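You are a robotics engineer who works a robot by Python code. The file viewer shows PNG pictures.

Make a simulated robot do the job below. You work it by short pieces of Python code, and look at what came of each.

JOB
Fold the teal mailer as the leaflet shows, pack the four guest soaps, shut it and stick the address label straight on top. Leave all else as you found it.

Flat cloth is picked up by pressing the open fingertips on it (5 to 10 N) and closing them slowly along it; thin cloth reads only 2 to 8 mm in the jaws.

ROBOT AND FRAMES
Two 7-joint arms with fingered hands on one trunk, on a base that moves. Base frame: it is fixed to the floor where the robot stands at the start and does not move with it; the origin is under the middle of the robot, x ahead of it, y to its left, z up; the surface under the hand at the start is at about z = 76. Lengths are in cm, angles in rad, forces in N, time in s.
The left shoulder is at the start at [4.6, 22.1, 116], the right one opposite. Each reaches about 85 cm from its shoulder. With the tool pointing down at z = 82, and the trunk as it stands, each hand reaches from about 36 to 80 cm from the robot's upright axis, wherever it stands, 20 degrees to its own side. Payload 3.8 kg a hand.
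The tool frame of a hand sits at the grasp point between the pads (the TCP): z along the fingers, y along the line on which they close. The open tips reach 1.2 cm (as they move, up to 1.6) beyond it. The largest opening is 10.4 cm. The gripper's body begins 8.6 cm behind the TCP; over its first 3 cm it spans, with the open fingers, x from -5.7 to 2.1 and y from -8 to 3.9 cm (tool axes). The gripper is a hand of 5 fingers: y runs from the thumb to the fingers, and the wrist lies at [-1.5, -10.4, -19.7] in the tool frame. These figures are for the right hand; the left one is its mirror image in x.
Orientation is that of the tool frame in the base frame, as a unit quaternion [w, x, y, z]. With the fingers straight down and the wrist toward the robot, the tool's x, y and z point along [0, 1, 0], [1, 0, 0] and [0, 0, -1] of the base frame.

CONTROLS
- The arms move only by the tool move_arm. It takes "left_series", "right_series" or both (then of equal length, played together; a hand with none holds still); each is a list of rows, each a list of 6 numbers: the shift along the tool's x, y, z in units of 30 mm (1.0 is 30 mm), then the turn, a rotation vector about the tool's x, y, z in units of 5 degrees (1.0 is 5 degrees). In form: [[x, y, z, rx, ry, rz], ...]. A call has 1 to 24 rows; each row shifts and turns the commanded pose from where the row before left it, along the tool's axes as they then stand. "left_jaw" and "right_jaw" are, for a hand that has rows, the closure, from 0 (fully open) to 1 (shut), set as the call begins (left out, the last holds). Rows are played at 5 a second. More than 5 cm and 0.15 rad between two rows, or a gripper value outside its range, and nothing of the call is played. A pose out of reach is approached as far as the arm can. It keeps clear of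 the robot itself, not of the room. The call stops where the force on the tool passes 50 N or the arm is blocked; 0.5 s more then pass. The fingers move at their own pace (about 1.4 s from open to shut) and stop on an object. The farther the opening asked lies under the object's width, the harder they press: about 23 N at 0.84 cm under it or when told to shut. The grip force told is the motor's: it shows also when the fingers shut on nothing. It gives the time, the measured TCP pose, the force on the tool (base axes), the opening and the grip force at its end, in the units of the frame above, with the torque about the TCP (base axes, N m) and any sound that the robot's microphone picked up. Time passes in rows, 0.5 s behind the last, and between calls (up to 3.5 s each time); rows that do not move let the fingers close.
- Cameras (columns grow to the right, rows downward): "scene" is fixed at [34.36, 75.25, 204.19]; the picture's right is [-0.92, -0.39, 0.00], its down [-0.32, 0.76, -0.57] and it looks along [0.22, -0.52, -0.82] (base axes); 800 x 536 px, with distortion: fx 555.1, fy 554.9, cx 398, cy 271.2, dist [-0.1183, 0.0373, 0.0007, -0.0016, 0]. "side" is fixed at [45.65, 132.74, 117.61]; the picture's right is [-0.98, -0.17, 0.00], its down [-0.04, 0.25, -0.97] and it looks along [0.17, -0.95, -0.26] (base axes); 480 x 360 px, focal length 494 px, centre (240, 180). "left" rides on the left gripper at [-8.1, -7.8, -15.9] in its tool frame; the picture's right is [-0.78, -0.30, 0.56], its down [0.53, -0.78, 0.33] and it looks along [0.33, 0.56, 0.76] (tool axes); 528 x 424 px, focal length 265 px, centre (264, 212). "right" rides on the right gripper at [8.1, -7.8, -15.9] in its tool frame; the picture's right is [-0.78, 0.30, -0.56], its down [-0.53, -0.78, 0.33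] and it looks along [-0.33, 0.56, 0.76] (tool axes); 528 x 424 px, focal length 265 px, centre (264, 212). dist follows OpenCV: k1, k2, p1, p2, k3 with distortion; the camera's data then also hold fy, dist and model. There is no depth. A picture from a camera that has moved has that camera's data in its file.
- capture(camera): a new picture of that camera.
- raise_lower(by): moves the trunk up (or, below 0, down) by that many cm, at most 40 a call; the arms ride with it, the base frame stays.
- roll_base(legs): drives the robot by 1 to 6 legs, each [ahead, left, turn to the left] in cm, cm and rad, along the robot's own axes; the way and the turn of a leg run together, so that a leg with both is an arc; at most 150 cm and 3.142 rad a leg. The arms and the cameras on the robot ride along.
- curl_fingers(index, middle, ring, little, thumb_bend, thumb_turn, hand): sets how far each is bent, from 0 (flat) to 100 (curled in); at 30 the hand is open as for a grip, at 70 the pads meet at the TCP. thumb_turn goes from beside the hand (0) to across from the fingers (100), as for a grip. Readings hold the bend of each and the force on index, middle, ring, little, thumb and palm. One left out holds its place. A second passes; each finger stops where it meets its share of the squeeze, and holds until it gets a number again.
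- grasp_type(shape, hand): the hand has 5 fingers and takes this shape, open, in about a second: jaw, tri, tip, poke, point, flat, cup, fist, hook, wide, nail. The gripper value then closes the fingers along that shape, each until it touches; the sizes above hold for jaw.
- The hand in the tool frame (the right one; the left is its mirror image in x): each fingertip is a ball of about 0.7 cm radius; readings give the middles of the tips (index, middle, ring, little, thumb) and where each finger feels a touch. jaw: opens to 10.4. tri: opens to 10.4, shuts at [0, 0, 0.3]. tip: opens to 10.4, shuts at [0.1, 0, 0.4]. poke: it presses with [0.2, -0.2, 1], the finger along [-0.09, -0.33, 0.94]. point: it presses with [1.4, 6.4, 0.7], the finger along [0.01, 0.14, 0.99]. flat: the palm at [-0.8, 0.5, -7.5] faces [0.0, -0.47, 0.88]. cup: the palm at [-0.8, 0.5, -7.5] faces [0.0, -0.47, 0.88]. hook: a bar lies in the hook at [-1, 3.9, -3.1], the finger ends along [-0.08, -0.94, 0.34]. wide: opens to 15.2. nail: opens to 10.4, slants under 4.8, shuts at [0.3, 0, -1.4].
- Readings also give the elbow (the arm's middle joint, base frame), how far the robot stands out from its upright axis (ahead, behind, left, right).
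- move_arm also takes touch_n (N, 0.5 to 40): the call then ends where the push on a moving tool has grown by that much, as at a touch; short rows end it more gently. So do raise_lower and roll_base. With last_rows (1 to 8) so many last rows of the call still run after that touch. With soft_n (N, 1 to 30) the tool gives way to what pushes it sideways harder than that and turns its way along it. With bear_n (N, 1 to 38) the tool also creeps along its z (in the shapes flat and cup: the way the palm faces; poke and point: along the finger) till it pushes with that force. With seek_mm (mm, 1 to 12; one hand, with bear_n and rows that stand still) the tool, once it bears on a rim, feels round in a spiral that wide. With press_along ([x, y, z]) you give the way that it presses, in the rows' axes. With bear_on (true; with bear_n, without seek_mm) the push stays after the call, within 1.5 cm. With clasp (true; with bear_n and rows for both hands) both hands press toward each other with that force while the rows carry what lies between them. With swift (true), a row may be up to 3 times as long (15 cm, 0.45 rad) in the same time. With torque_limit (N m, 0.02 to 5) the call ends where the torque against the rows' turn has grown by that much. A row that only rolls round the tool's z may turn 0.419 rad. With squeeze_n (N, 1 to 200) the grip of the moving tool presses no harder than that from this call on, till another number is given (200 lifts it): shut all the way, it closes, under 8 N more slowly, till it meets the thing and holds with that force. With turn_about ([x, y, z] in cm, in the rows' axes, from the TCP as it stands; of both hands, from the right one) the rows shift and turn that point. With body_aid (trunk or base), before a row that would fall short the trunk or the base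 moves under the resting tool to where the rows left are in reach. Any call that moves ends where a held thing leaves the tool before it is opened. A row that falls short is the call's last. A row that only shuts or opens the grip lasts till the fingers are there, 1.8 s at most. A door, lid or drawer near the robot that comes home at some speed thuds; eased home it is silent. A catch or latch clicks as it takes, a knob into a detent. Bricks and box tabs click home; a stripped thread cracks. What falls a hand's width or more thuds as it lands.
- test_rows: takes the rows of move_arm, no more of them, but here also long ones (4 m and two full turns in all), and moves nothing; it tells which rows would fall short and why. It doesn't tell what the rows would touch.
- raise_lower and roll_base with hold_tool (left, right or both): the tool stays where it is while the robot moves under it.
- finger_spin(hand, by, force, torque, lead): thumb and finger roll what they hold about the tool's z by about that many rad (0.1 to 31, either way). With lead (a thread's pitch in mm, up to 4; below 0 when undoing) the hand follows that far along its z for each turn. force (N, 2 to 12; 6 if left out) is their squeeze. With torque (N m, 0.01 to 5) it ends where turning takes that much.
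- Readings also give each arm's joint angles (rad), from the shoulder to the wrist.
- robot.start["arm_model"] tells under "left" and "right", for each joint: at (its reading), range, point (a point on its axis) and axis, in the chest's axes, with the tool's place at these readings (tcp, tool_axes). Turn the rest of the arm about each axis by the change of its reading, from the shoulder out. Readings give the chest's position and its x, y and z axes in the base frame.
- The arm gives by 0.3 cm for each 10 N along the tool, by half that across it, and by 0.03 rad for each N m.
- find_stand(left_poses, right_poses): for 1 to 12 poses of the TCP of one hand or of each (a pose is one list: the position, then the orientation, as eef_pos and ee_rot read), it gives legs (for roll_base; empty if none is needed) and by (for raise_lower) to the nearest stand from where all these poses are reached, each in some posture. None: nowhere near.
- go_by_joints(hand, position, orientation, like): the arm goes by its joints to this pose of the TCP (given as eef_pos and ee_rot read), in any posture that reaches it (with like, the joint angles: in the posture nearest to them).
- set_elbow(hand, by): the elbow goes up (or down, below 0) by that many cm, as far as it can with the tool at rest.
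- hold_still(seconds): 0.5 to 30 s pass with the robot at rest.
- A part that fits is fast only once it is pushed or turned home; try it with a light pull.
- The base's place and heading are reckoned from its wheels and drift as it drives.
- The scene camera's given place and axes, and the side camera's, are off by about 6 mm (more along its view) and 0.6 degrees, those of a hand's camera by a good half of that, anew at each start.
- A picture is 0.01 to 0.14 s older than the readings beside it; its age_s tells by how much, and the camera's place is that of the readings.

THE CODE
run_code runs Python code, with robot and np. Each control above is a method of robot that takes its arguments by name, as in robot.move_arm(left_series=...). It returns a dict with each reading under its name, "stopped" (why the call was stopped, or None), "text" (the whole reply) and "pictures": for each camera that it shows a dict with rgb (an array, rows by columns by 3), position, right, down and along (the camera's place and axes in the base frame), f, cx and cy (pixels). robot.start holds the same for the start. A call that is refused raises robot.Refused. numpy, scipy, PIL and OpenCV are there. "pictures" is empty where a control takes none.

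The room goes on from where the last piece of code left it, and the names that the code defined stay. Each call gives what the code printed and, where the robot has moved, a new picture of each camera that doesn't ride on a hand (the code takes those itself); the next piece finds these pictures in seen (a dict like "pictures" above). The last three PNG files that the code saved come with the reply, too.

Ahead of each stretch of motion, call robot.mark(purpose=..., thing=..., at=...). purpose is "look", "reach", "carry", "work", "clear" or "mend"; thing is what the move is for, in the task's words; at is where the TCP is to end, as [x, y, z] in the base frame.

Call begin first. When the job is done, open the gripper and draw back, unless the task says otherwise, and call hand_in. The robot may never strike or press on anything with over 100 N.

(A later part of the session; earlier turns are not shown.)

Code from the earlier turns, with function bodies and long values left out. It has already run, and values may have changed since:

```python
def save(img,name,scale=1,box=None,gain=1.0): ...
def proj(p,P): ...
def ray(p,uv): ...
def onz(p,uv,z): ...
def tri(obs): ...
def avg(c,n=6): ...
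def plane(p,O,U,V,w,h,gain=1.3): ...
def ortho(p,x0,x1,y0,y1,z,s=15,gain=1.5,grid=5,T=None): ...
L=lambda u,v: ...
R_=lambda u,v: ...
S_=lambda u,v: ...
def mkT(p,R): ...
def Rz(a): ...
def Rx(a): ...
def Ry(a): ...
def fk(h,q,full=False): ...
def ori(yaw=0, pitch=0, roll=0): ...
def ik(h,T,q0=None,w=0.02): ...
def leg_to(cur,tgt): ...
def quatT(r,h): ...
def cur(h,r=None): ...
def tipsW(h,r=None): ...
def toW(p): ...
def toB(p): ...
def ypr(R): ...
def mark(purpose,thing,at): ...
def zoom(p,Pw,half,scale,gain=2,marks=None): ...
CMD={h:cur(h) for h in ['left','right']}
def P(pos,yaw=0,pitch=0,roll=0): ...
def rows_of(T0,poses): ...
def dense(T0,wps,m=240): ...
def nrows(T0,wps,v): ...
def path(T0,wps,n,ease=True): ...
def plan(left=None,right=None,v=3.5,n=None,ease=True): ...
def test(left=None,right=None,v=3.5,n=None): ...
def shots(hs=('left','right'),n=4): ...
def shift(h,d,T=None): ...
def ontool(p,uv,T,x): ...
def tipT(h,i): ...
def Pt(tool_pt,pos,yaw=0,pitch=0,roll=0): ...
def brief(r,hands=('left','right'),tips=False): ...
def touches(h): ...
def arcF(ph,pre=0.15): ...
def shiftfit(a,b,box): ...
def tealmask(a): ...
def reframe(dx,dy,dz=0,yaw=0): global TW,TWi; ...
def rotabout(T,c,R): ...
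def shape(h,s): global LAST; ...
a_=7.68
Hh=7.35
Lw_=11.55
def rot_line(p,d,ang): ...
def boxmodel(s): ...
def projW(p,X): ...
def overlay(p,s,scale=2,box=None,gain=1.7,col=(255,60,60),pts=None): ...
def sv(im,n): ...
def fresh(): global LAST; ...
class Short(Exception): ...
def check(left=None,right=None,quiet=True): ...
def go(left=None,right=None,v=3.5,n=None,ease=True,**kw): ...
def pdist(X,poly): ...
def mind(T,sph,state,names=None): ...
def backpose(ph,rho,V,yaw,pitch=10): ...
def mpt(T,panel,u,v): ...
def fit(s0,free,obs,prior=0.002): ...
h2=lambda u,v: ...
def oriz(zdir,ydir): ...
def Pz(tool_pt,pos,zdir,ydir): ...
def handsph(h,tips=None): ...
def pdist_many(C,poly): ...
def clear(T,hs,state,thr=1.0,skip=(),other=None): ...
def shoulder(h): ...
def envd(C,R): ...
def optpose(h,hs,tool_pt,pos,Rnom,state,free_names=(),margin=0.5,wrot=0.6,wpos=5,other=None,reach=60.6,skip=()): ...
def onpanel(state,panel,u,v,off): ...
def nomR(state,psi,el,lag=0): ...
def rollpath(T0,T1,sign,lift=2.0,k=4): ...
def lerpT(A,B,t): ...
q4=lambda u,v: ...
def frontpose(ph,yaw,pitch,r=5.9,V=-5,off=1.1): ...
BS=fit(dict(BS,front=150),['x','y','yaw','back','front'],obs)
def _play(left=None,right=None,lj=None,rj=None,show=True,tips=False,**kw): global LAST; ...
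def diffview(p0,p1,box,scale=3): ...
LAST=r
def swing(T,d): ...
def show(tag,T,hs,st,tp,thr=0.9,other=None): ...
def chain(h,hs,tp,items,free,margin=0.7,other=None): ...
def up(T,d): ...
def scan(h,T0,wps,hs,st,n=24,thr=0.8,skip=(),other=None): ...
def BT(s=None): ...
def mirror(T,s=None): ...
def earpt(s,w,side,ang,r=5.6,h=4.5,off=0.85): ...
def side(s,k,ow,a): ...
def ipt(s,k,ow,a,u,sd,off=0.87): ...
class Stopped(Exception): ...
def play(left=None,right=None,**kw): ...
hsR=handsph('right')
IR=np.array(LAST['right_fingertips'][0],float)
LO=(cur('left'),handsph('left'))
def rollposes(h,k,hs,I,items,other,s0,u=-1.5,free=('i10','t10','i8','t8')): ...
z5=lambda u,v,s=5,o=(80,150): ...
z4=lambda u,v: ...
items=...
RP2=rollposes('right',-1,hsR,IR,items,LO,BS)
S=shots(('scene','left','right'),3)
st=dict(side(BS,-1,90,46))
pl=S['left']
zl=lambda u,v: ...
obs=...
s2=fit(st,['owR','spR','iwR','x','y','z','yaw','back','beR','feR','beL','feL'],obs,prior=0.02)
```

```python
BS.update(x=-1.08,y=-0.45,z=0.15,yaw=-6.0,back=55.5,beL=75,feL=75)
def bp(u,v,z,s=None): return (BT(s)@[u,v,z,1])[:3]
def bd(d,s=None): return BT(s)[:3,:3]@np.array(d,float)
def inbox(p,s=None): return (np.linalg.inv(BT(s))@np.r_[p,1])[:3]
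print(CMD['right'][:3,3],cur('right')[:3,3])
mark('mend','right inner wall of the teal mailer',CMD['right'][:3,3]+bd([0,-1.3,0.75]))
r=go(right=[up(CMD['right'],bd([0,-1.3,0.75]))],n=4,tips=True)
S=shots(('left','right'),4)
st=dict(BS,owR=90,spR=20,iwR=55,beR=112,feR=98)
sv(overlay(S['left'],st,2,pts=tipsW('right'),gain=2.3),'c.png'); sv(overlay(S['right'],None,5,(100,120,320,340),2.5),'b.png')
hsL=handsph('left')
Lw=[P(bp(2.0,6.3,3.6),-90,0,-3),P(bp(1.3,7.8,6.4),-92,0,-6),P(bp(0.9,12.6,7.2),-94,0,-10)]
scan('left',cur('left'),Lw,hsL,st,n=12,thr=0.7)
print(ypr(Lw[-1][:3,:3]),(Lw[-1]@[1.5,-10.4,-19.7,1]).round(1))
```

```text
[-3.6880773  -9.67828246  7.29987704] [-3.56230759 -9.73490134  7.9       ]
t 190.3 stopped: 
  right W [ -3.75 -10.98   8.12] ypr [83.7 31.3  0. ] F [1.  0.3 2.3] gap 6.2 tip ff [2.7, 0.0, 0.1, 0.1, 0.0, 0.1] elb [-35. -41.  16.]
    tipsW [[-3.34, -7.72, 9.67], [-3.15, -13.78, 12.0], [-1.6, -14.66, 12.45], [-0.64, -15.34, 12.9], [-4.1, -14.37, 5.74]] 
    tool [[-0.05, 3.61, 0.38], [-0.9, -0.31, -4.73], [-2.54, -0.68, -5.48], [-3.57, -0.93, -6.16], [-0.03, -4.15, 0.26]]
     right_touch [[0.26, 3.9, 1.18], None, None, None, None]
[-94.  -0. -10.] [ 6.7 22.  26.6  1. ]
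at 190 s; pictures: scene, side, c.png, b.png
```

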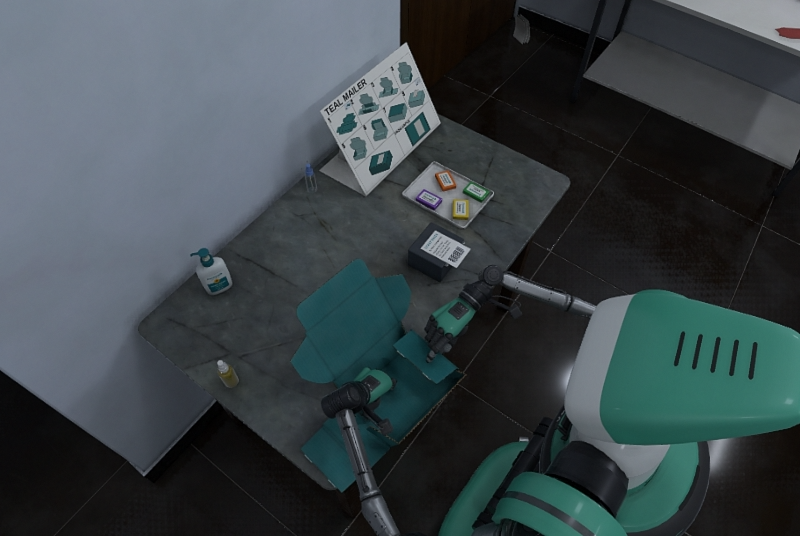

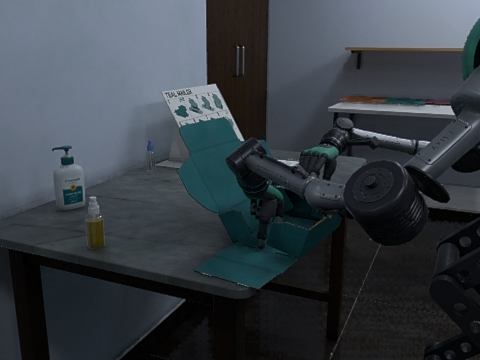

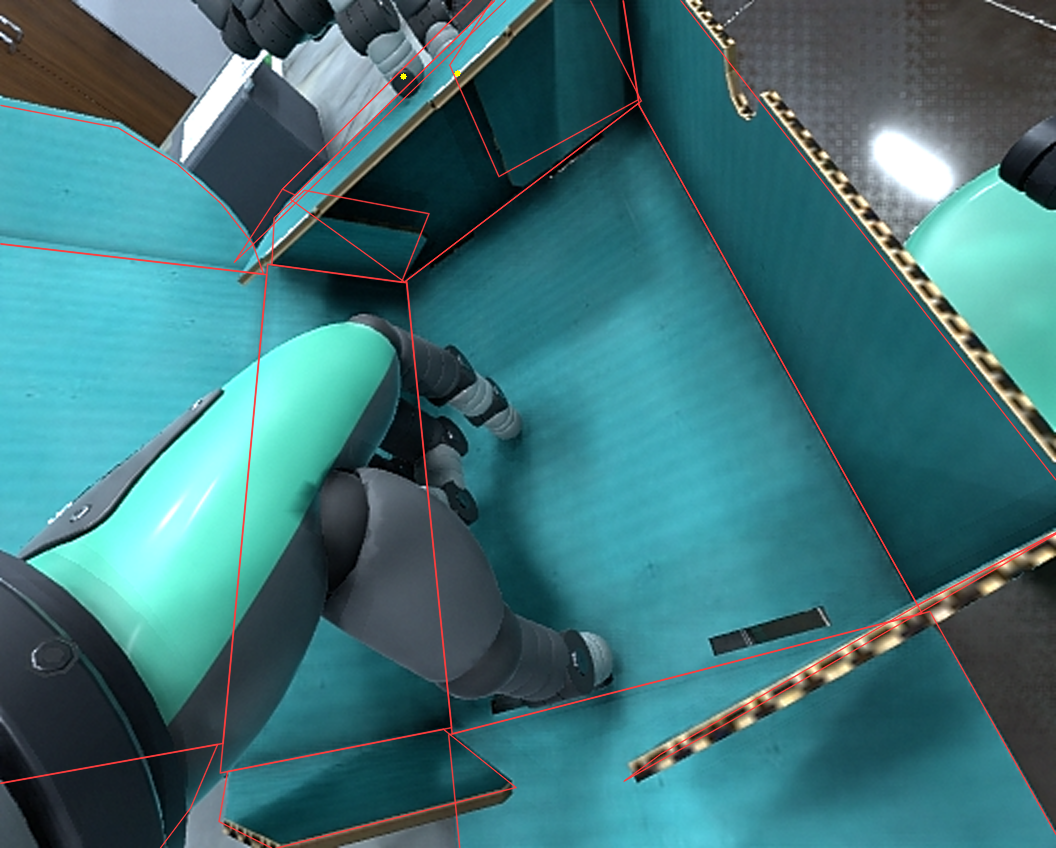

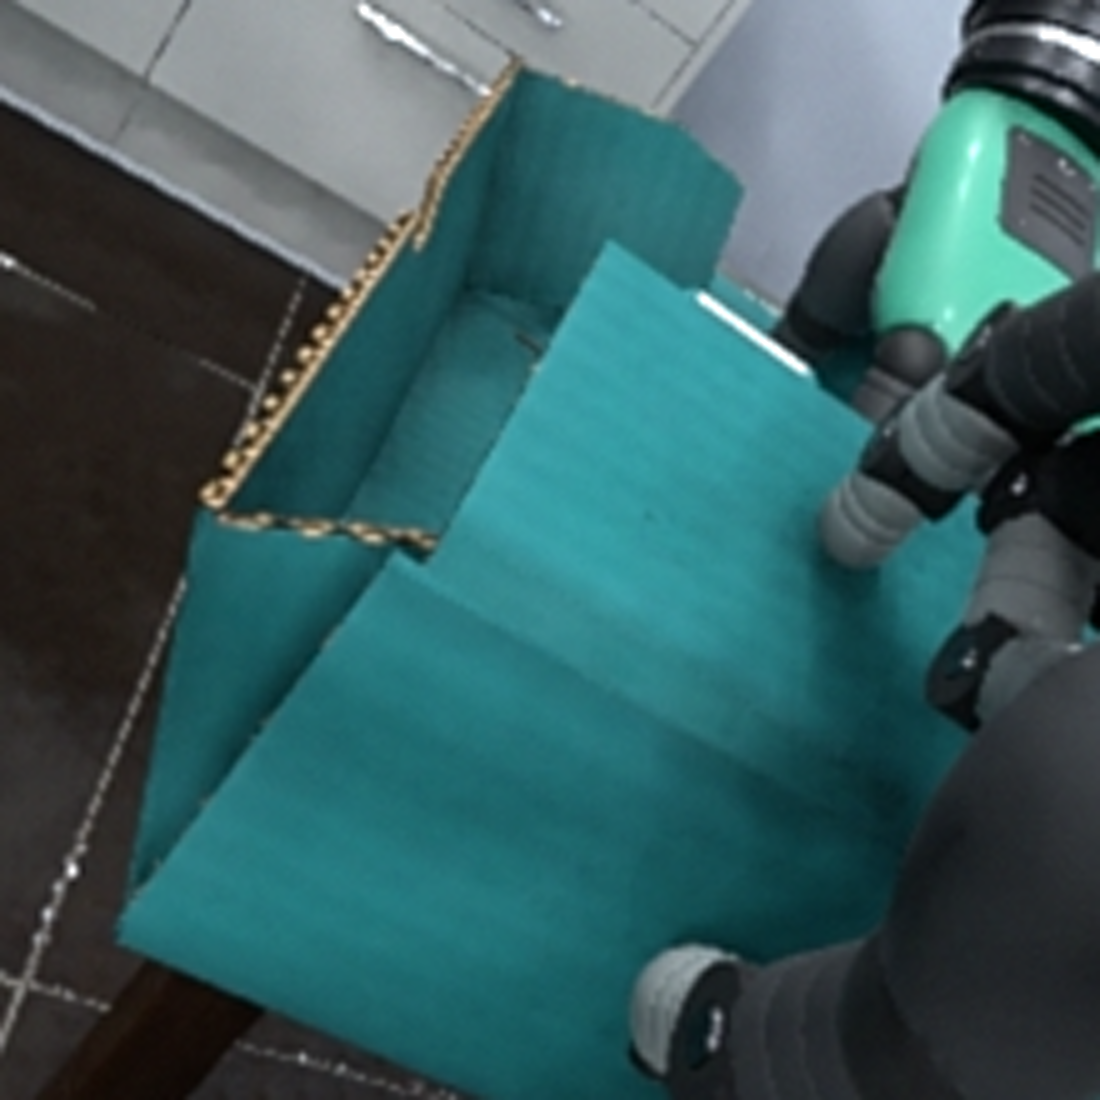

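```python
def resume(h,poses,**kw):
    # plays poses; after a spurious 'held thing left' stop goes on from the measured pose
    try: return play(**{h:poses},**kw)
    except Stopped as e:
        if 'held thing' not in str(e): raise
        CMD[h]=cur(h); o='left' if h=='right' else 'right'; CMD[o]=cur(o)
        i=int(np.argmin([np.linalg.norm(T[:3,3]-CMD[h][:3,3]) for T in poses]))
        kw.pop('lj',None); kw.pop('rj',None)
        return play(**{h:path(CMD[h],poses[min(i+1,len(poses)-1):],max(2,len(poses)-i))},**kw)
CMD['left']=up(cur('left'),[0,0,-1.0])
Lw=[P(bp(2.1,6.0,3.0),-90,0,2),P(bp(1.3,7.8,6.6),-92,0,6),P(bp(1.0,12.6,7.3),-96,0,10)]
scan('left',cur('left'),Lw,hsL,st,n=12,thr=0.7)
print((Lw[-1]@[1.5,-10.4,-19.7,1]).round(1))
mark('reach','back left ear (to pull the back wall upright)',bp(5,13,6.7))
r=resume('left',path(CMD['left'],Lw,9),lj=0.17)
shape('left','tip'); CMD['left']=cur('left')
S=shots(('left','right','scene'),4)
sv(overlay(S['left'],st,2,pts=tipsW('left'),gain=1.7),'c.png'); sv(overlay(S['right'],st,2),'b.png'); sv(overlay(S['scene'],st,3,(250,200,650,520),1.3),'a.png')
brief(LAST,('right',))
```

```text
[ 0.4 22.5 27.3  1. ]
   (left off plan by 0.41)
t 192.5 stopped: 
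  left W [ 1.22 12.14  7.23] ypr [-95.8  -0.3   9. ] F [ 0.5 -0.1  0.4] gap 8.81 nail ff [0.0, 0.0, 0.0, 0.0, 0.0, 0.0] elb [-29.  37.  23.]
t 193.4 stopped: 
  left W [ 1.24 12.19  7.19] ypr [-95.8  -0.3   9. ] F [-0.3  0.3  0.3] gap 9.87 tip ff [0.0, 0.0, 0.0, 0.0, 0.1, 0.0] elb [-29.  37.  23.]
    tipsW [[0.73, 6.63, 6.92], [1.39, 12.63, 11.98], [2.93, 12.69, 13.04], [3.88, 12.73, 13.84], [1.88, 18.21, 7.11]] 
    tool [[0.01, 5.58, 0.25], [0.86, -0.48, -4.71], [2.53, -0.7, -5.52], [3.59, -0.84, -6.16], [0.02, -6.05, 0.11]]
t 193.4 stopped: 
  right W [ -3.44 -10.81   8.03] ypr [83.7 31.3  0.2] F [ 0.4 -1.4  2.4] gap 6.49 tip ff [2.5, 0.1, 0.0, 0.1, 0.1, 0.1] elb [-35. -41.  16.]
     right_touch [[0.21, 4.41, 1.07], None, None, None, None]
at 193 s; pictures: scene, side, c.png, b.png, a.png
```

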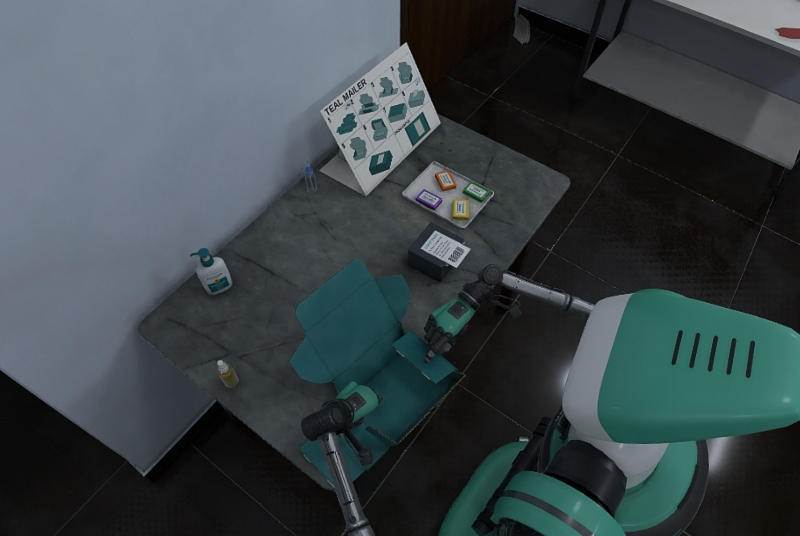

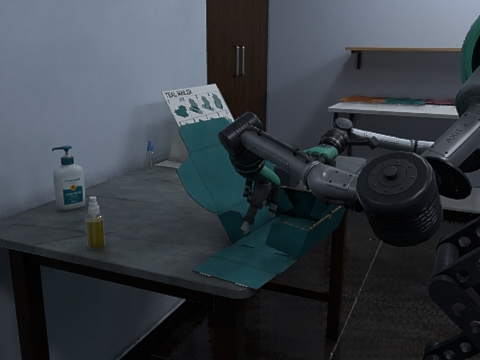

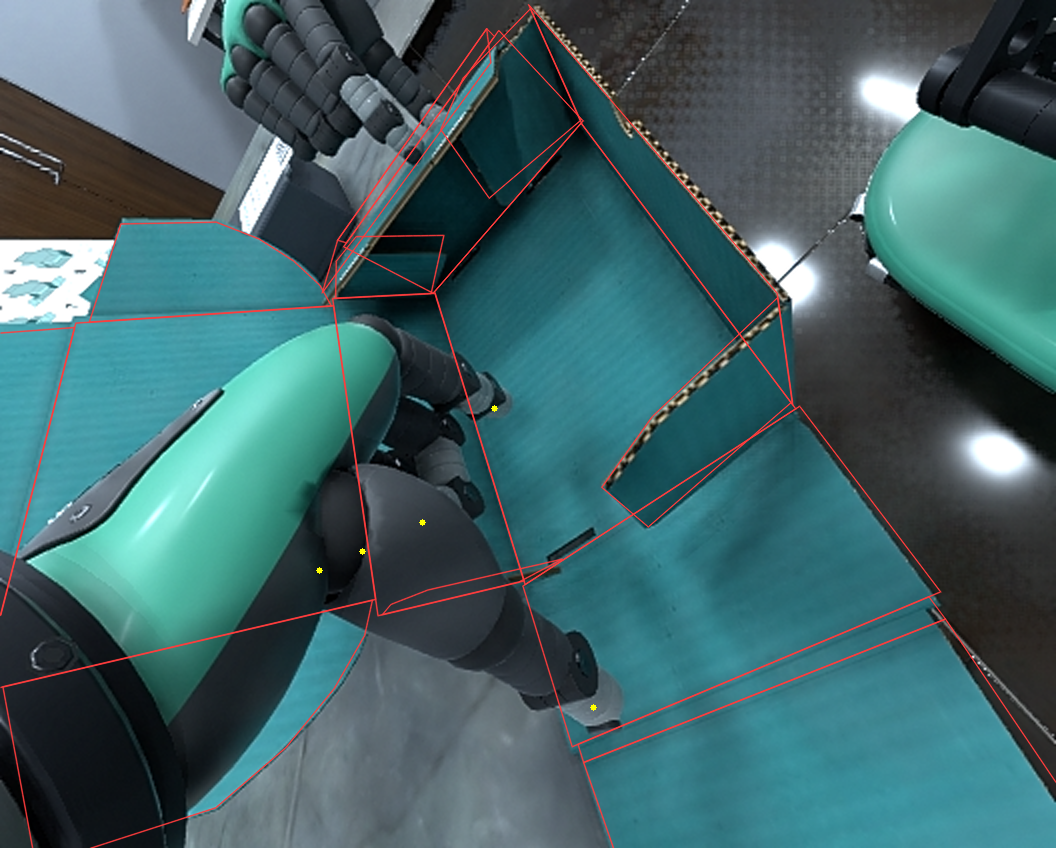

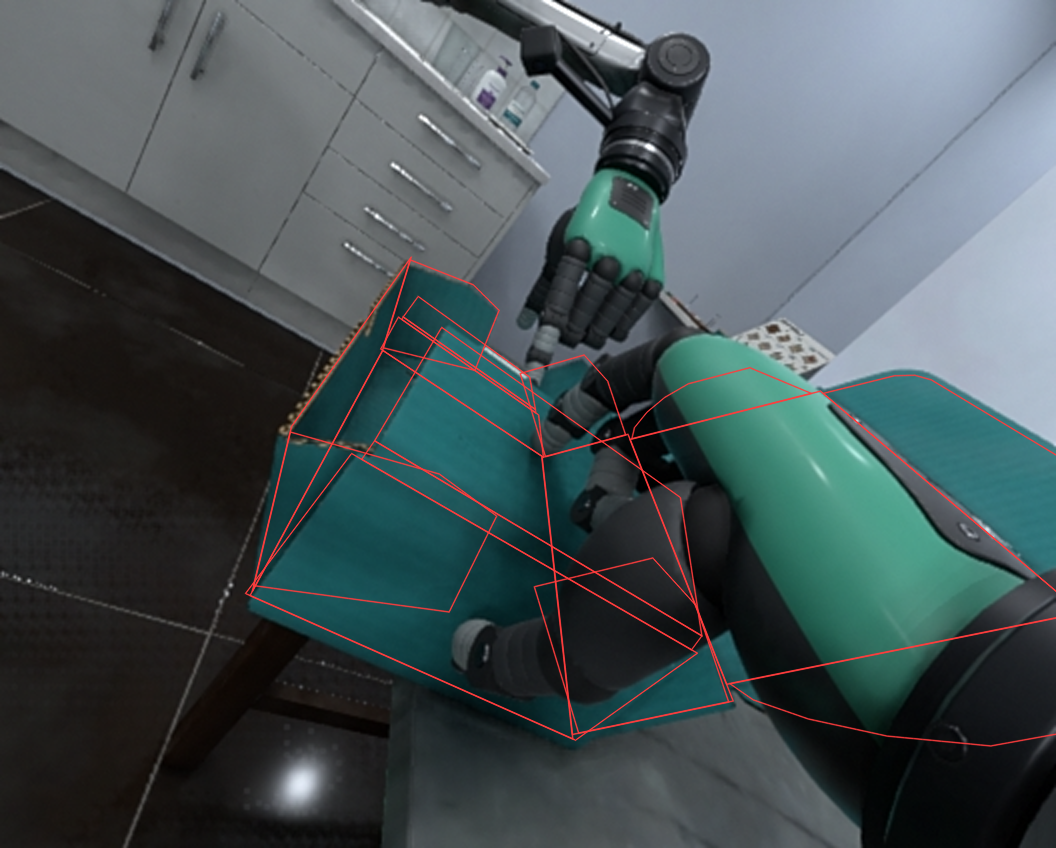

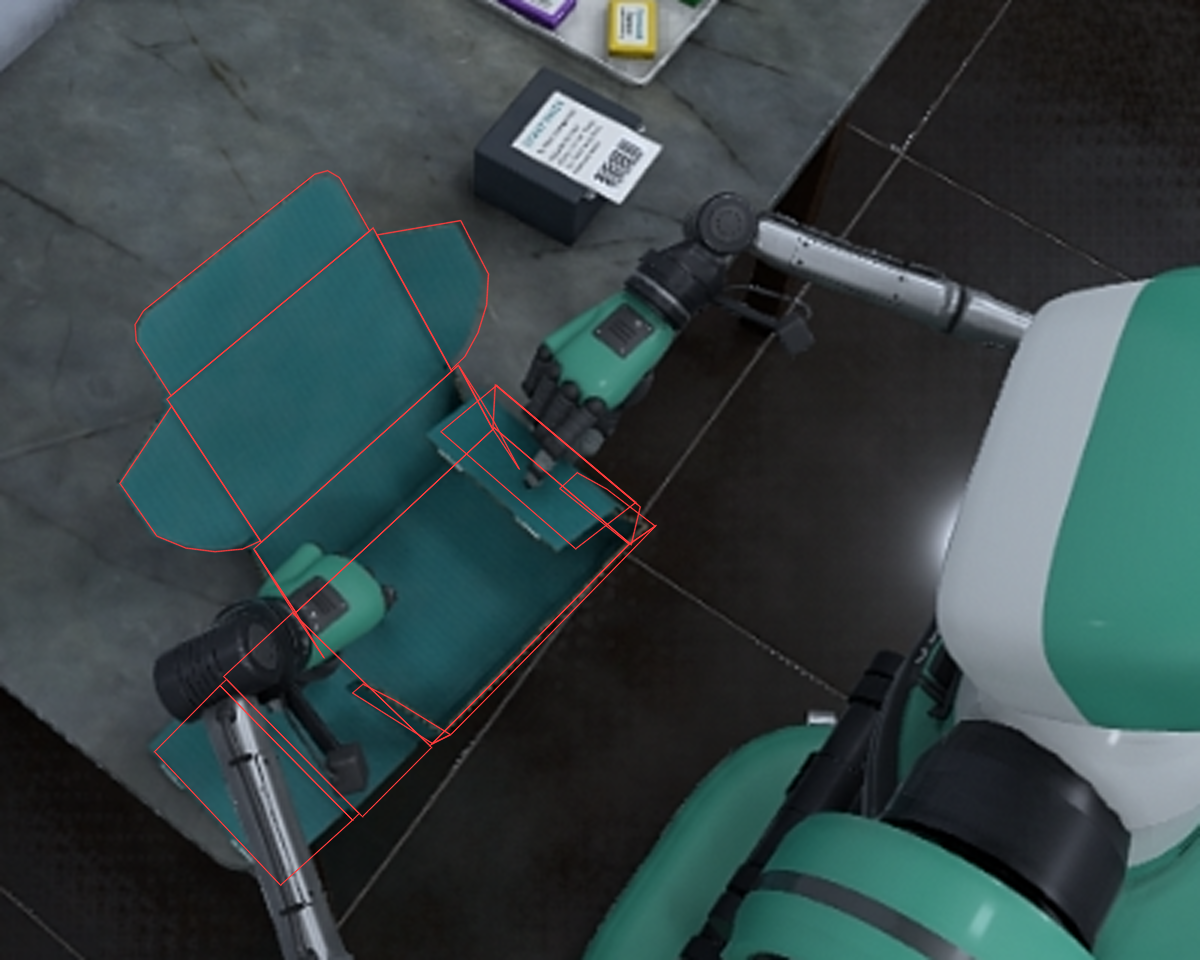

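```python
PIN=np.array([0,0,0.35])
def earpose(b,g,h=3.6,e=5.7,yaw=-97,roll=10): return Pt(PIN,onpanel(dict(BS,back=b,beL=g),'beL',a_+h,Lw_+e,0),yaw,0,roll)
tipsC=np.array(LAST['left_fingertips'],float); tipsC[0]=[0,0.85,0.4]; tipsC[4]=[0,-0.9,0.3]; hsLc=handsph('left',tipsC)
st=dict(BS,owR=94,spR=15,iwR=57,beR=115,feR=106)
RO=(cur('right'),handsph('right'))
EP=[earpose(b,g) for b,g in ((55.5,75),(62,77),(70,80),(78,84),(86,88))]
for T,(b,g) in zip(EP,((55.5,75),(62,77),(70,80),(78,84),(86,88))):
    s_=dict(st,back=b,beL=g); print(b,inbox(T[:3,3]).round(1),clear(T,hsLc,s_,1.0),'| R',clear(RO[0],RO[1],s_,1.2))
mark('reach','back left ear (to pull the back wall upright)',EP[0][:3,3])
r=go(left=[EP[0]],n=4,lj=0.72,tips=True)
S=shots(('left',),3); sv(overlay(S['left'],st,2,pts=tipsW('left'),gain=1.7),'c.png')
```

```text
55.5 [ 5.1 13.   6.4] {'beL': 't10 -0.0'} | R {'iwR': 'i10 -0.3'}
62 [ 4.4 12.8  6.1] {'beL': 't10 -0.0'} | R {'iwR': 'i10 -0.3'}
70 [ 3.6 12.5  5.6] {'beL': 't10 -0.0'} | R {'iwR': 'i10 -0.3'}
78 [ 2.8 12.1  5. ] {'beL': 't10 -0.0'} | R {'iwR': 'i10 -0.3'}
86 [ 2.2 11.7  4.3] {'beL': 't10 -0.0'} | R {'iwR': 'i10 -0.3'}
t 194.7 stopped: 
  left W [ 5.39 11.81  6.67] ypr [-97.1   0.1  10.2] F [-0.8 -0.2 -1.3] gap 3.89 tip ff [0.1, 0.0, 0.0, 0.0, 0.0, 0.1] elb [-26.  35.  23.]
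    tipsW [[5.1, 9.38, 6.31], [5.46, 12.29, 11.46], [6.98, 12.32, 12.55], [7.92, 12.35, 13.37], [5.7, 14.47, 6.39]] 
    tool [[-0.05, 2.44, 0.36], [0.86, -0.48, -4.71], [2.53, -0.7, -5.52], [3.59, -0.84, -6.16], [-0.07, -2.68, 0.27]]
at 195 s; pictures: scene, side, c.png
```

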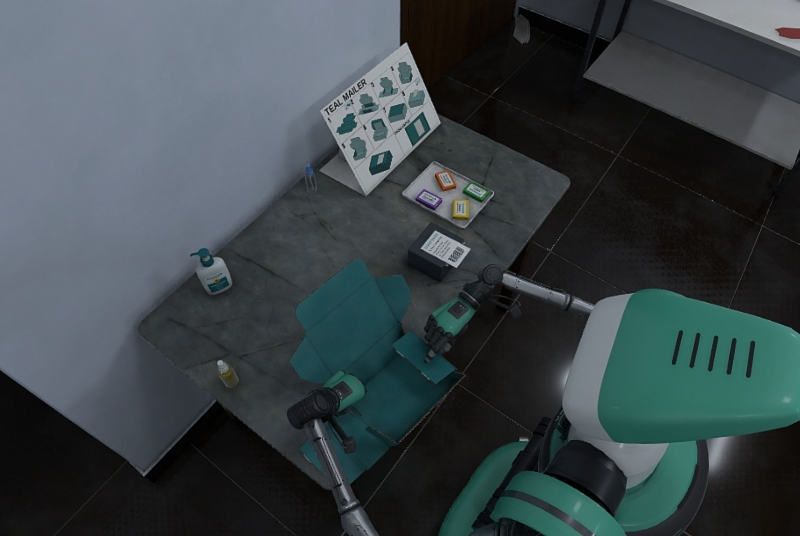

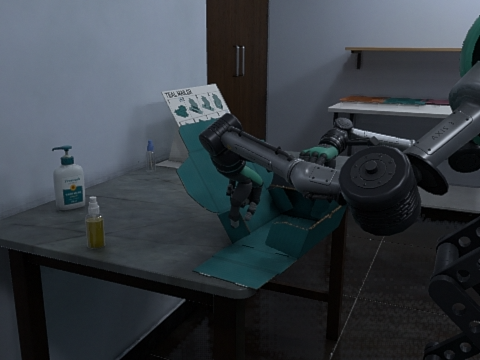

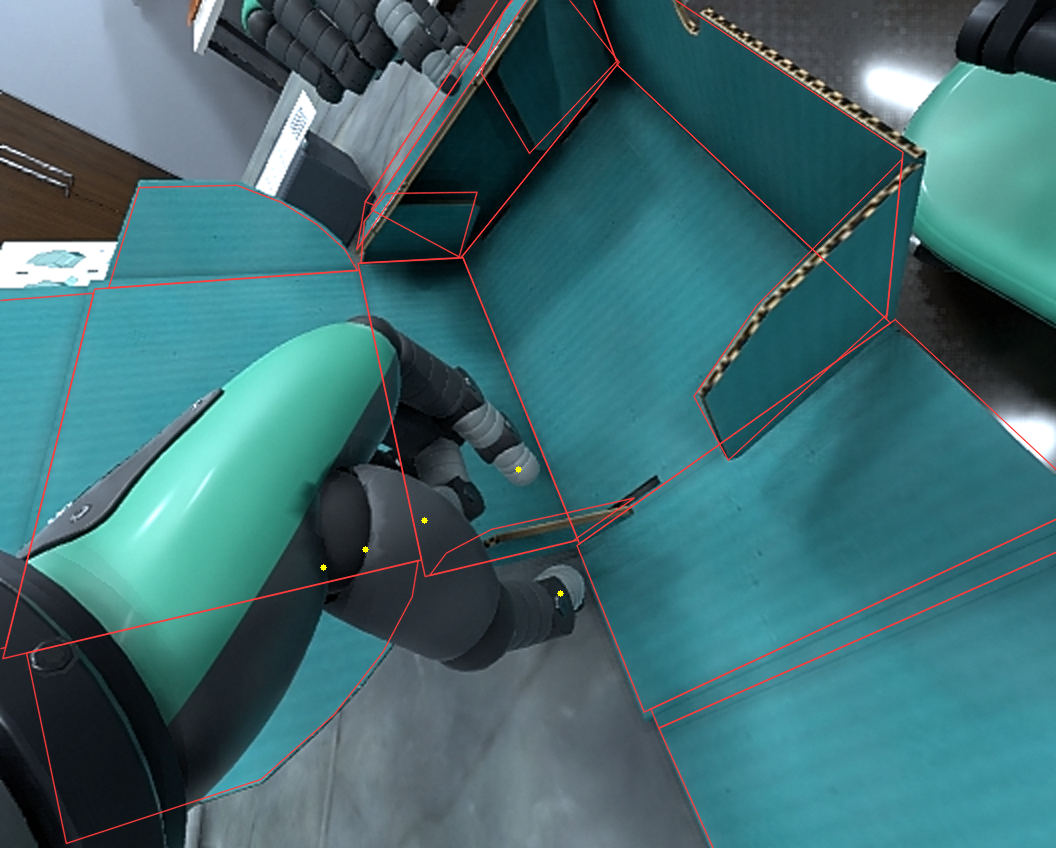

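```python
mark('work','back wall of the teal mailer (hold it upright)',EP[-1][:3,3])
r=play(left=[CMD['left']],lj=1.0,squeeze_n=14,tips=True)
assert 0.05<r['left_finger_gap']<0.8 or min(r['left_finger forces'][0],r['left_finger forces'][4])>5
CMD['left']=EP[0]
r=go(left=[up(T,[0,0,-d]) for T,d in zip(EP[1:],(.1,.12,.08,0))],n=9,tips=True)
brief(LAST,('right',),True)
S=shots(('left','right','scene'),4)
st=dict(BS,owR=90,spR=15,iwR=57,beR=95,feR=95,back=86,beL=88)
sv(overlay(S['left'],st,2,pts=tipsW('left'),gain=2.2),'c.png'); sv(overlay(S['right'],st,2),'b.png'); sv(overlay(S['scene'],st,3,(250,200,650,520),1.3),'a.png')
```

```text
t 196.7 stopped: 
  left W [ 5.38 11.83  6.67] ypr [-97.    0.1  10.3] F [-0.2 -0.9  0.1] gap 0.0 tip ff [11.7, 0.0, 0.1, 0.0, 11.5, 0.0] elb [-26.  34.  23.]
    tipsW [[5.14, 11.71, 6.36], [5.41, 12.21, 11.74], [6.9, 12.36, 12.88], [7.84, 12.36, 13.64], [5.51, 12.93, 6.32]] 
    tool [[-0.28, 0.15, 0.26], [0.89, -0.38, -4.99], [2.53, -0.71, -5.85], [3.58, -0.82, -6.43], [-0.07, -1.11, 0.34]]
     left_mean force [-0.17, 0.18, 0.14]
     left_touch [[-0.18, -0.34, 0.34], None, None, None, [-0.16, -0.55, 0.22]]
   (left off plan by 0.44)
t 199.2 stopped: 
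  left W [ 2.51 10.75  4.94] ypr [-97.    0.   10.5] F [2.3 0.1 4.3] gap 0.0 tip ff [14.2, 0.0, 0.0, 0.0, 14.8, 0.0] elb [-28.  36.  22.]
    tipsW [[2.37, 10.32, 4.55], [2.35, 11.12, 10.84], [3.73, 11.04, 11.86], [4.93, 11.07, 12.64], [2.64, 11.53, 4.69]] 
    tool [[-0.16, 0.45, 0.37], [0.88, -0.34, -5.84], [2.42, -0.43, -6.59], [3.73, -0.6, -7.14], [-0.01, -0.79, 0.25]]
     left_touch [[-0.24, -0.04, 0.37], None, None, None, [0.07, -0.28, 0.31]]
t 199.2 stopped: 
  right W [ -3.48 -10.9    8.03] ypr [83.8 31.2  0.3] F [ 0.2 -3.5  2.9] gap 6.38 tip ff [3.3, 0.1, 0.0, 0.0, 0.1, 0.0] elb [-35. -41.  16.]
    tipsW [[-3.05, -7.46, 9.74], [-2.87, -13.7, 11.91], [-1.31, -14.58, 12.35], [-0.35, -15.25, 12.8], [-3.84, -14.29, 5.65]] 
    tool [[-0.05, 3.85, 0.33], [-0.9, -0.31, -4.73], [-2.54, -0.68, -5.48], [-3.57, -0.93, -6.16], [-0.03, -4.15, 0.26]]
     right_touch [[0.26, 4.1, 1.09], None, None, None, None]
at 199 s; pictures: scene, side, c.png, b.png, a.png
```

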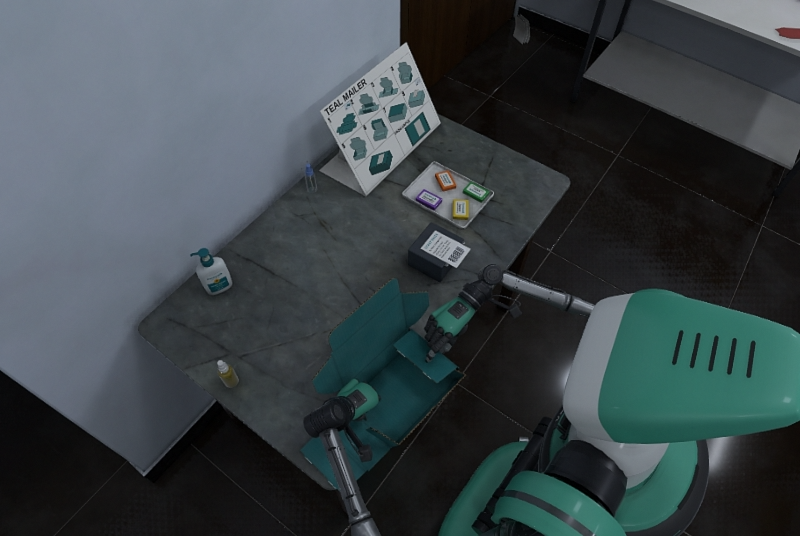

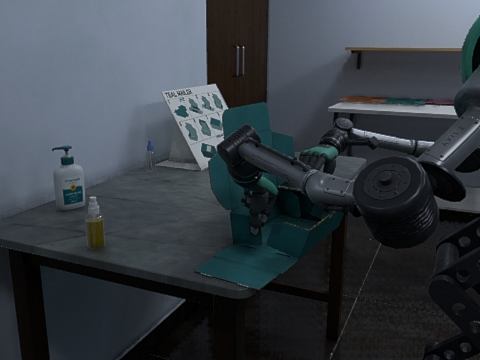

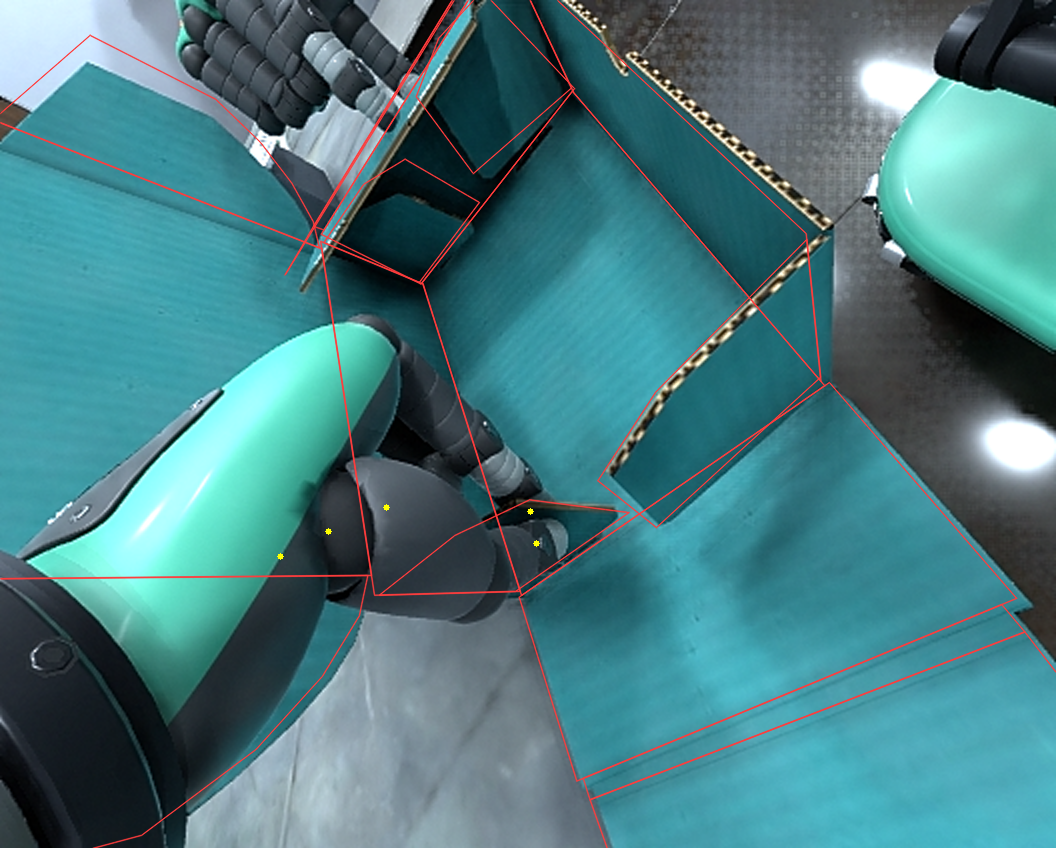

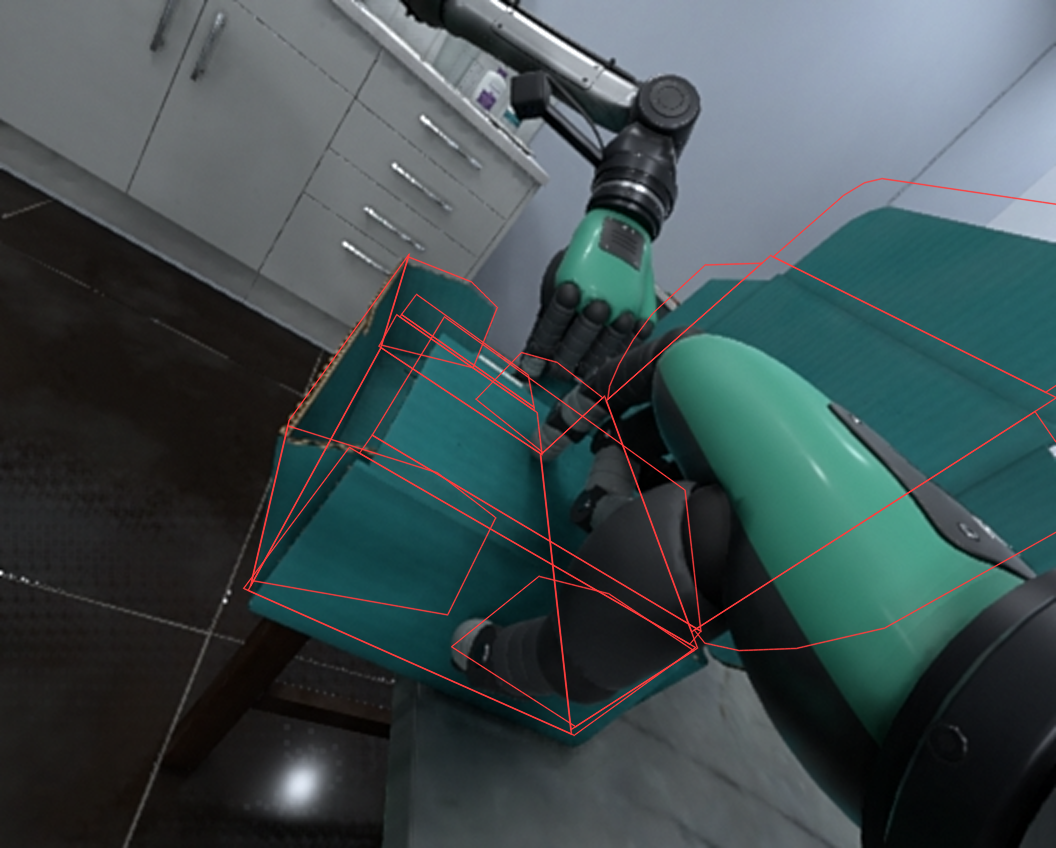

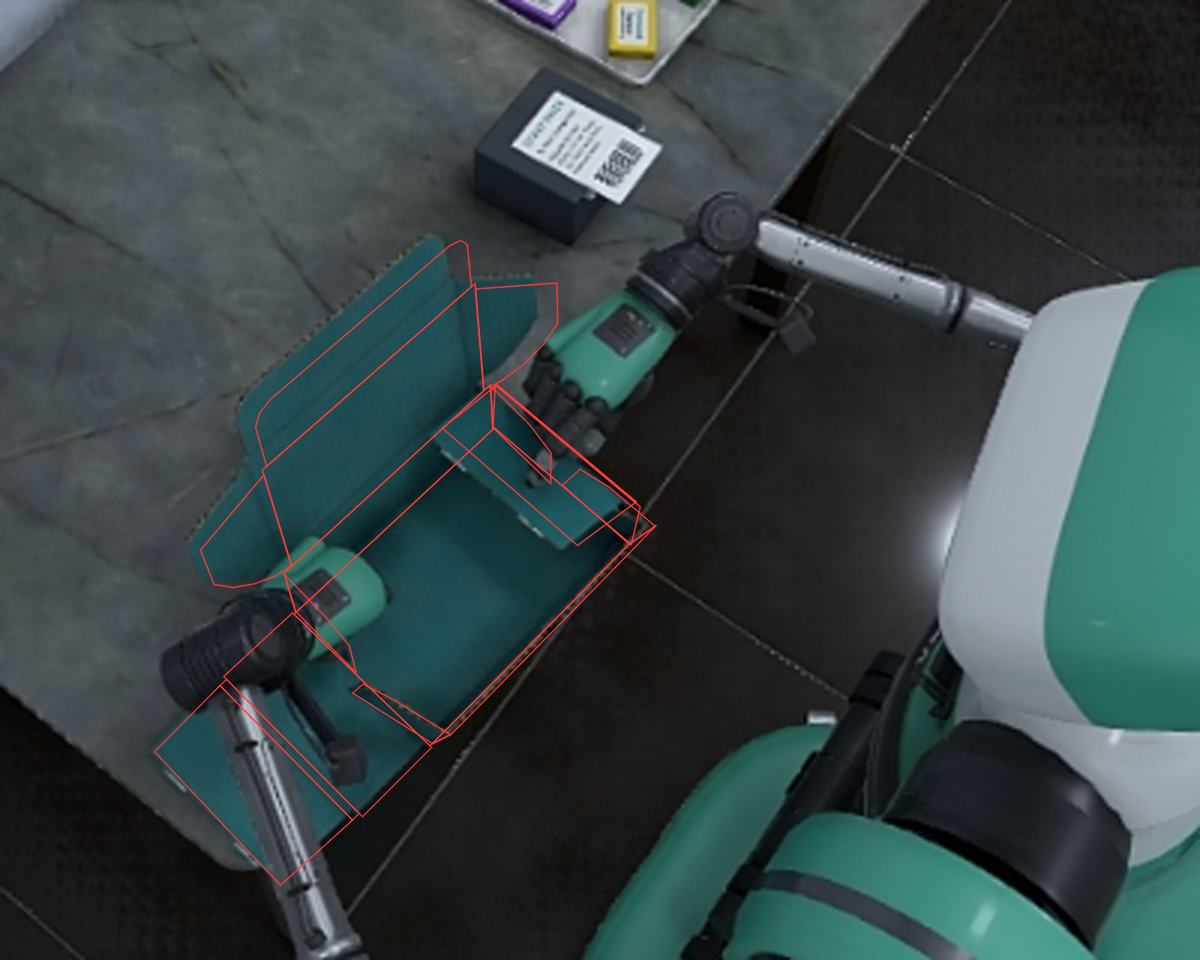

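```python
S['left']=avg('left',10)
sv(overlay(S['left'],None,6,(130,0,330,160),3.5),'c.png')
sv(overlay(S['right'],None,5,(100,120,320,340),2.5),'b.png')
```

```text
at 199 s; pictures: c.png, b.png
```

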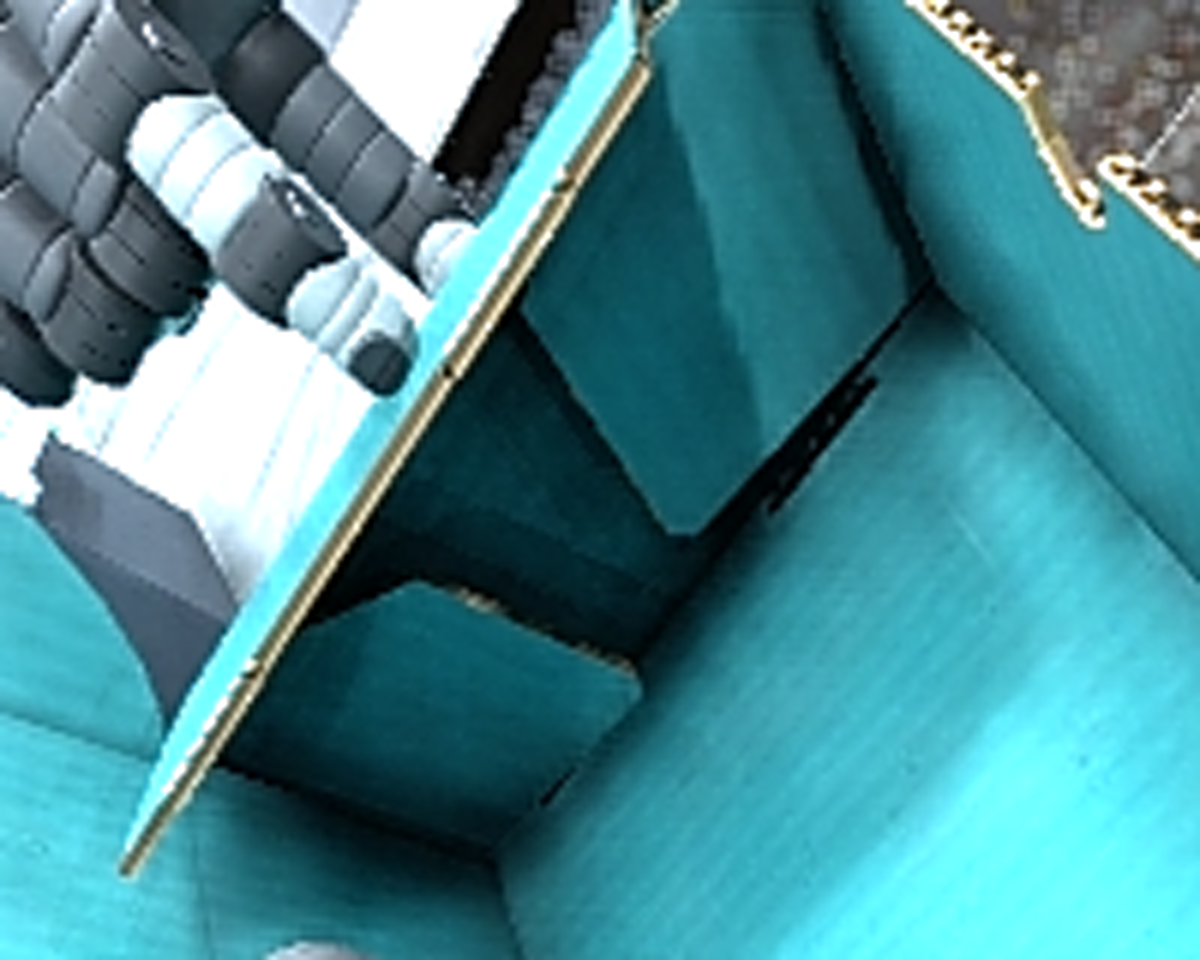

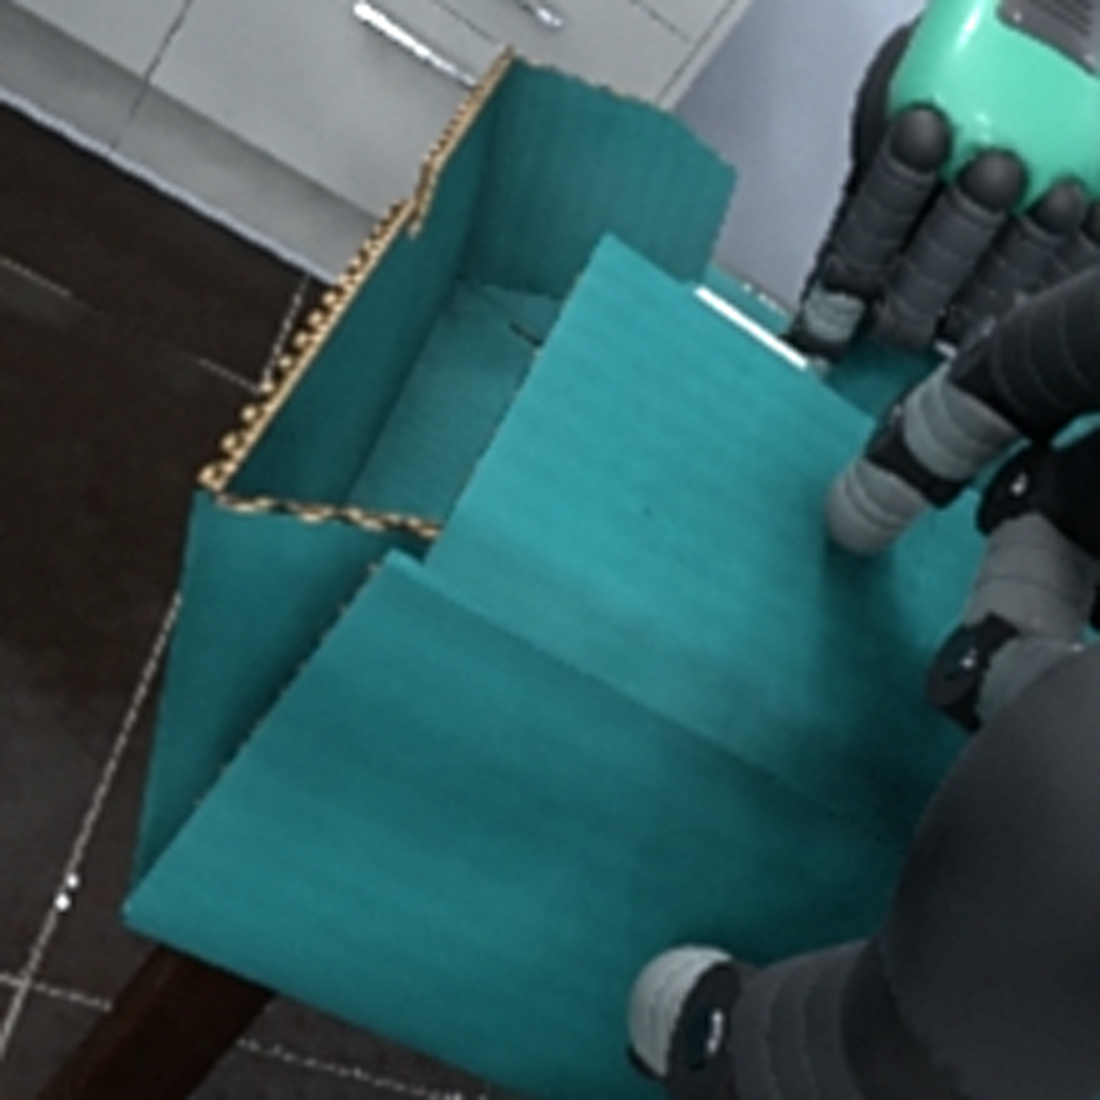

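```python
pl=S['left']; pr=S['right']; zl=lambda u,v:z5(u,v,6,(130,0)); zr=lambda u,v:z5(u,v,5,(100,120))
obs=[(pl,('iwR',7.15,-27.0),zl(128,874)),(pl,('iwR',-7.15,-27.0),zl(642,62)),(pl,('floor',a_,-11.75),zl(497,850)),(pl,('floor',-a_,-11.75),zl(935,280)),
     (pl,('beR',a_+.45,-18.8),zl(637,675)),(pl,('beR',a_+5.6,-18.85),zl(415,580)),(pl,('feR',-a_-.45,-18.8),zl(682,535)),(pl,('back',a_+Hh,-Lw_),zl(192,762)),
     (pl,('front',-a_-Hh,Lw_),h2(830,228)),(pl,('owL',-7.85,11.75),h2(832,383)),(pl,('floor',a_,11.75),h2(521,597)),(pl,('owL',-7.85,19.2),h2(1032,606)),(pl,('feL',-a_-5.6,18.85),h2(612,472))]
s2=fit(dict(st,spR=20),['owR','iwR','x','y','z','yaw','back','front','beR','feR','feL'],obs,prior=0.02)
print(np.linalg.inv(boxmodel(s2)[1]['iwR'])@np.r_[tipsW('right')[0],1])
obs=[(pr,('owR',-7.85,-19.2),zr(392,550)),(pr,('owR',-7.85,-11.75),zr(128,918)),(pr,('iwR',-7.15,-27.0),zr(607,236)),(pr,('owR',7.85,-11.75),h2(574,742)),(pr,('spR',-7.5,-19.9),zr(432,552)),
     (pr,('front',-a_-Hh,-Lw_),zr(207,483)),(pr,('front',-a_-Hh,Lw_),zr(510,52))]
s1=fit(s2,['owR','spR','iwR','x','y','z','front'],obs,prior=0.02)
print(np.linalg.inv(boxmodel(s1)[1]['iwR'])@np.r_[tipsW('right')[0],1])
sv(overlay(pl,s2,2,pts=tipsW('right'),gain=2.2),'c.png')
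```

```text
{'owR': 92.83, 'iwR': 54.24, 'x': -1.11, 'y': -0.27, 'z': 0.04, 'yaw': -5.8, 'back': 80.89, 'front': 71.09, 'beR': 112.29, 'feR': 110.46, 'feL': 75.32} res [0.6 1.1 0.7 1.5 1.4 1.3 1.1 2.5 0.8 2.  2.5 2.4 1.2]
[ -1.2054828  -23.8904117   -0.59307866   1.        ]
{'owR': 92.13, 'spR': -35.92, 'iwR': 105.74, 'x': -0.69, 'y': -0.5, 'z': -0.3, 'front': 71.0} res [0.2 2.9 0.8 0.5 0.2 1.  0.2]
[ -1.64846141 -24.94512758  -0.31731411   1.        ]
at 199 s; pictures: c.png
```

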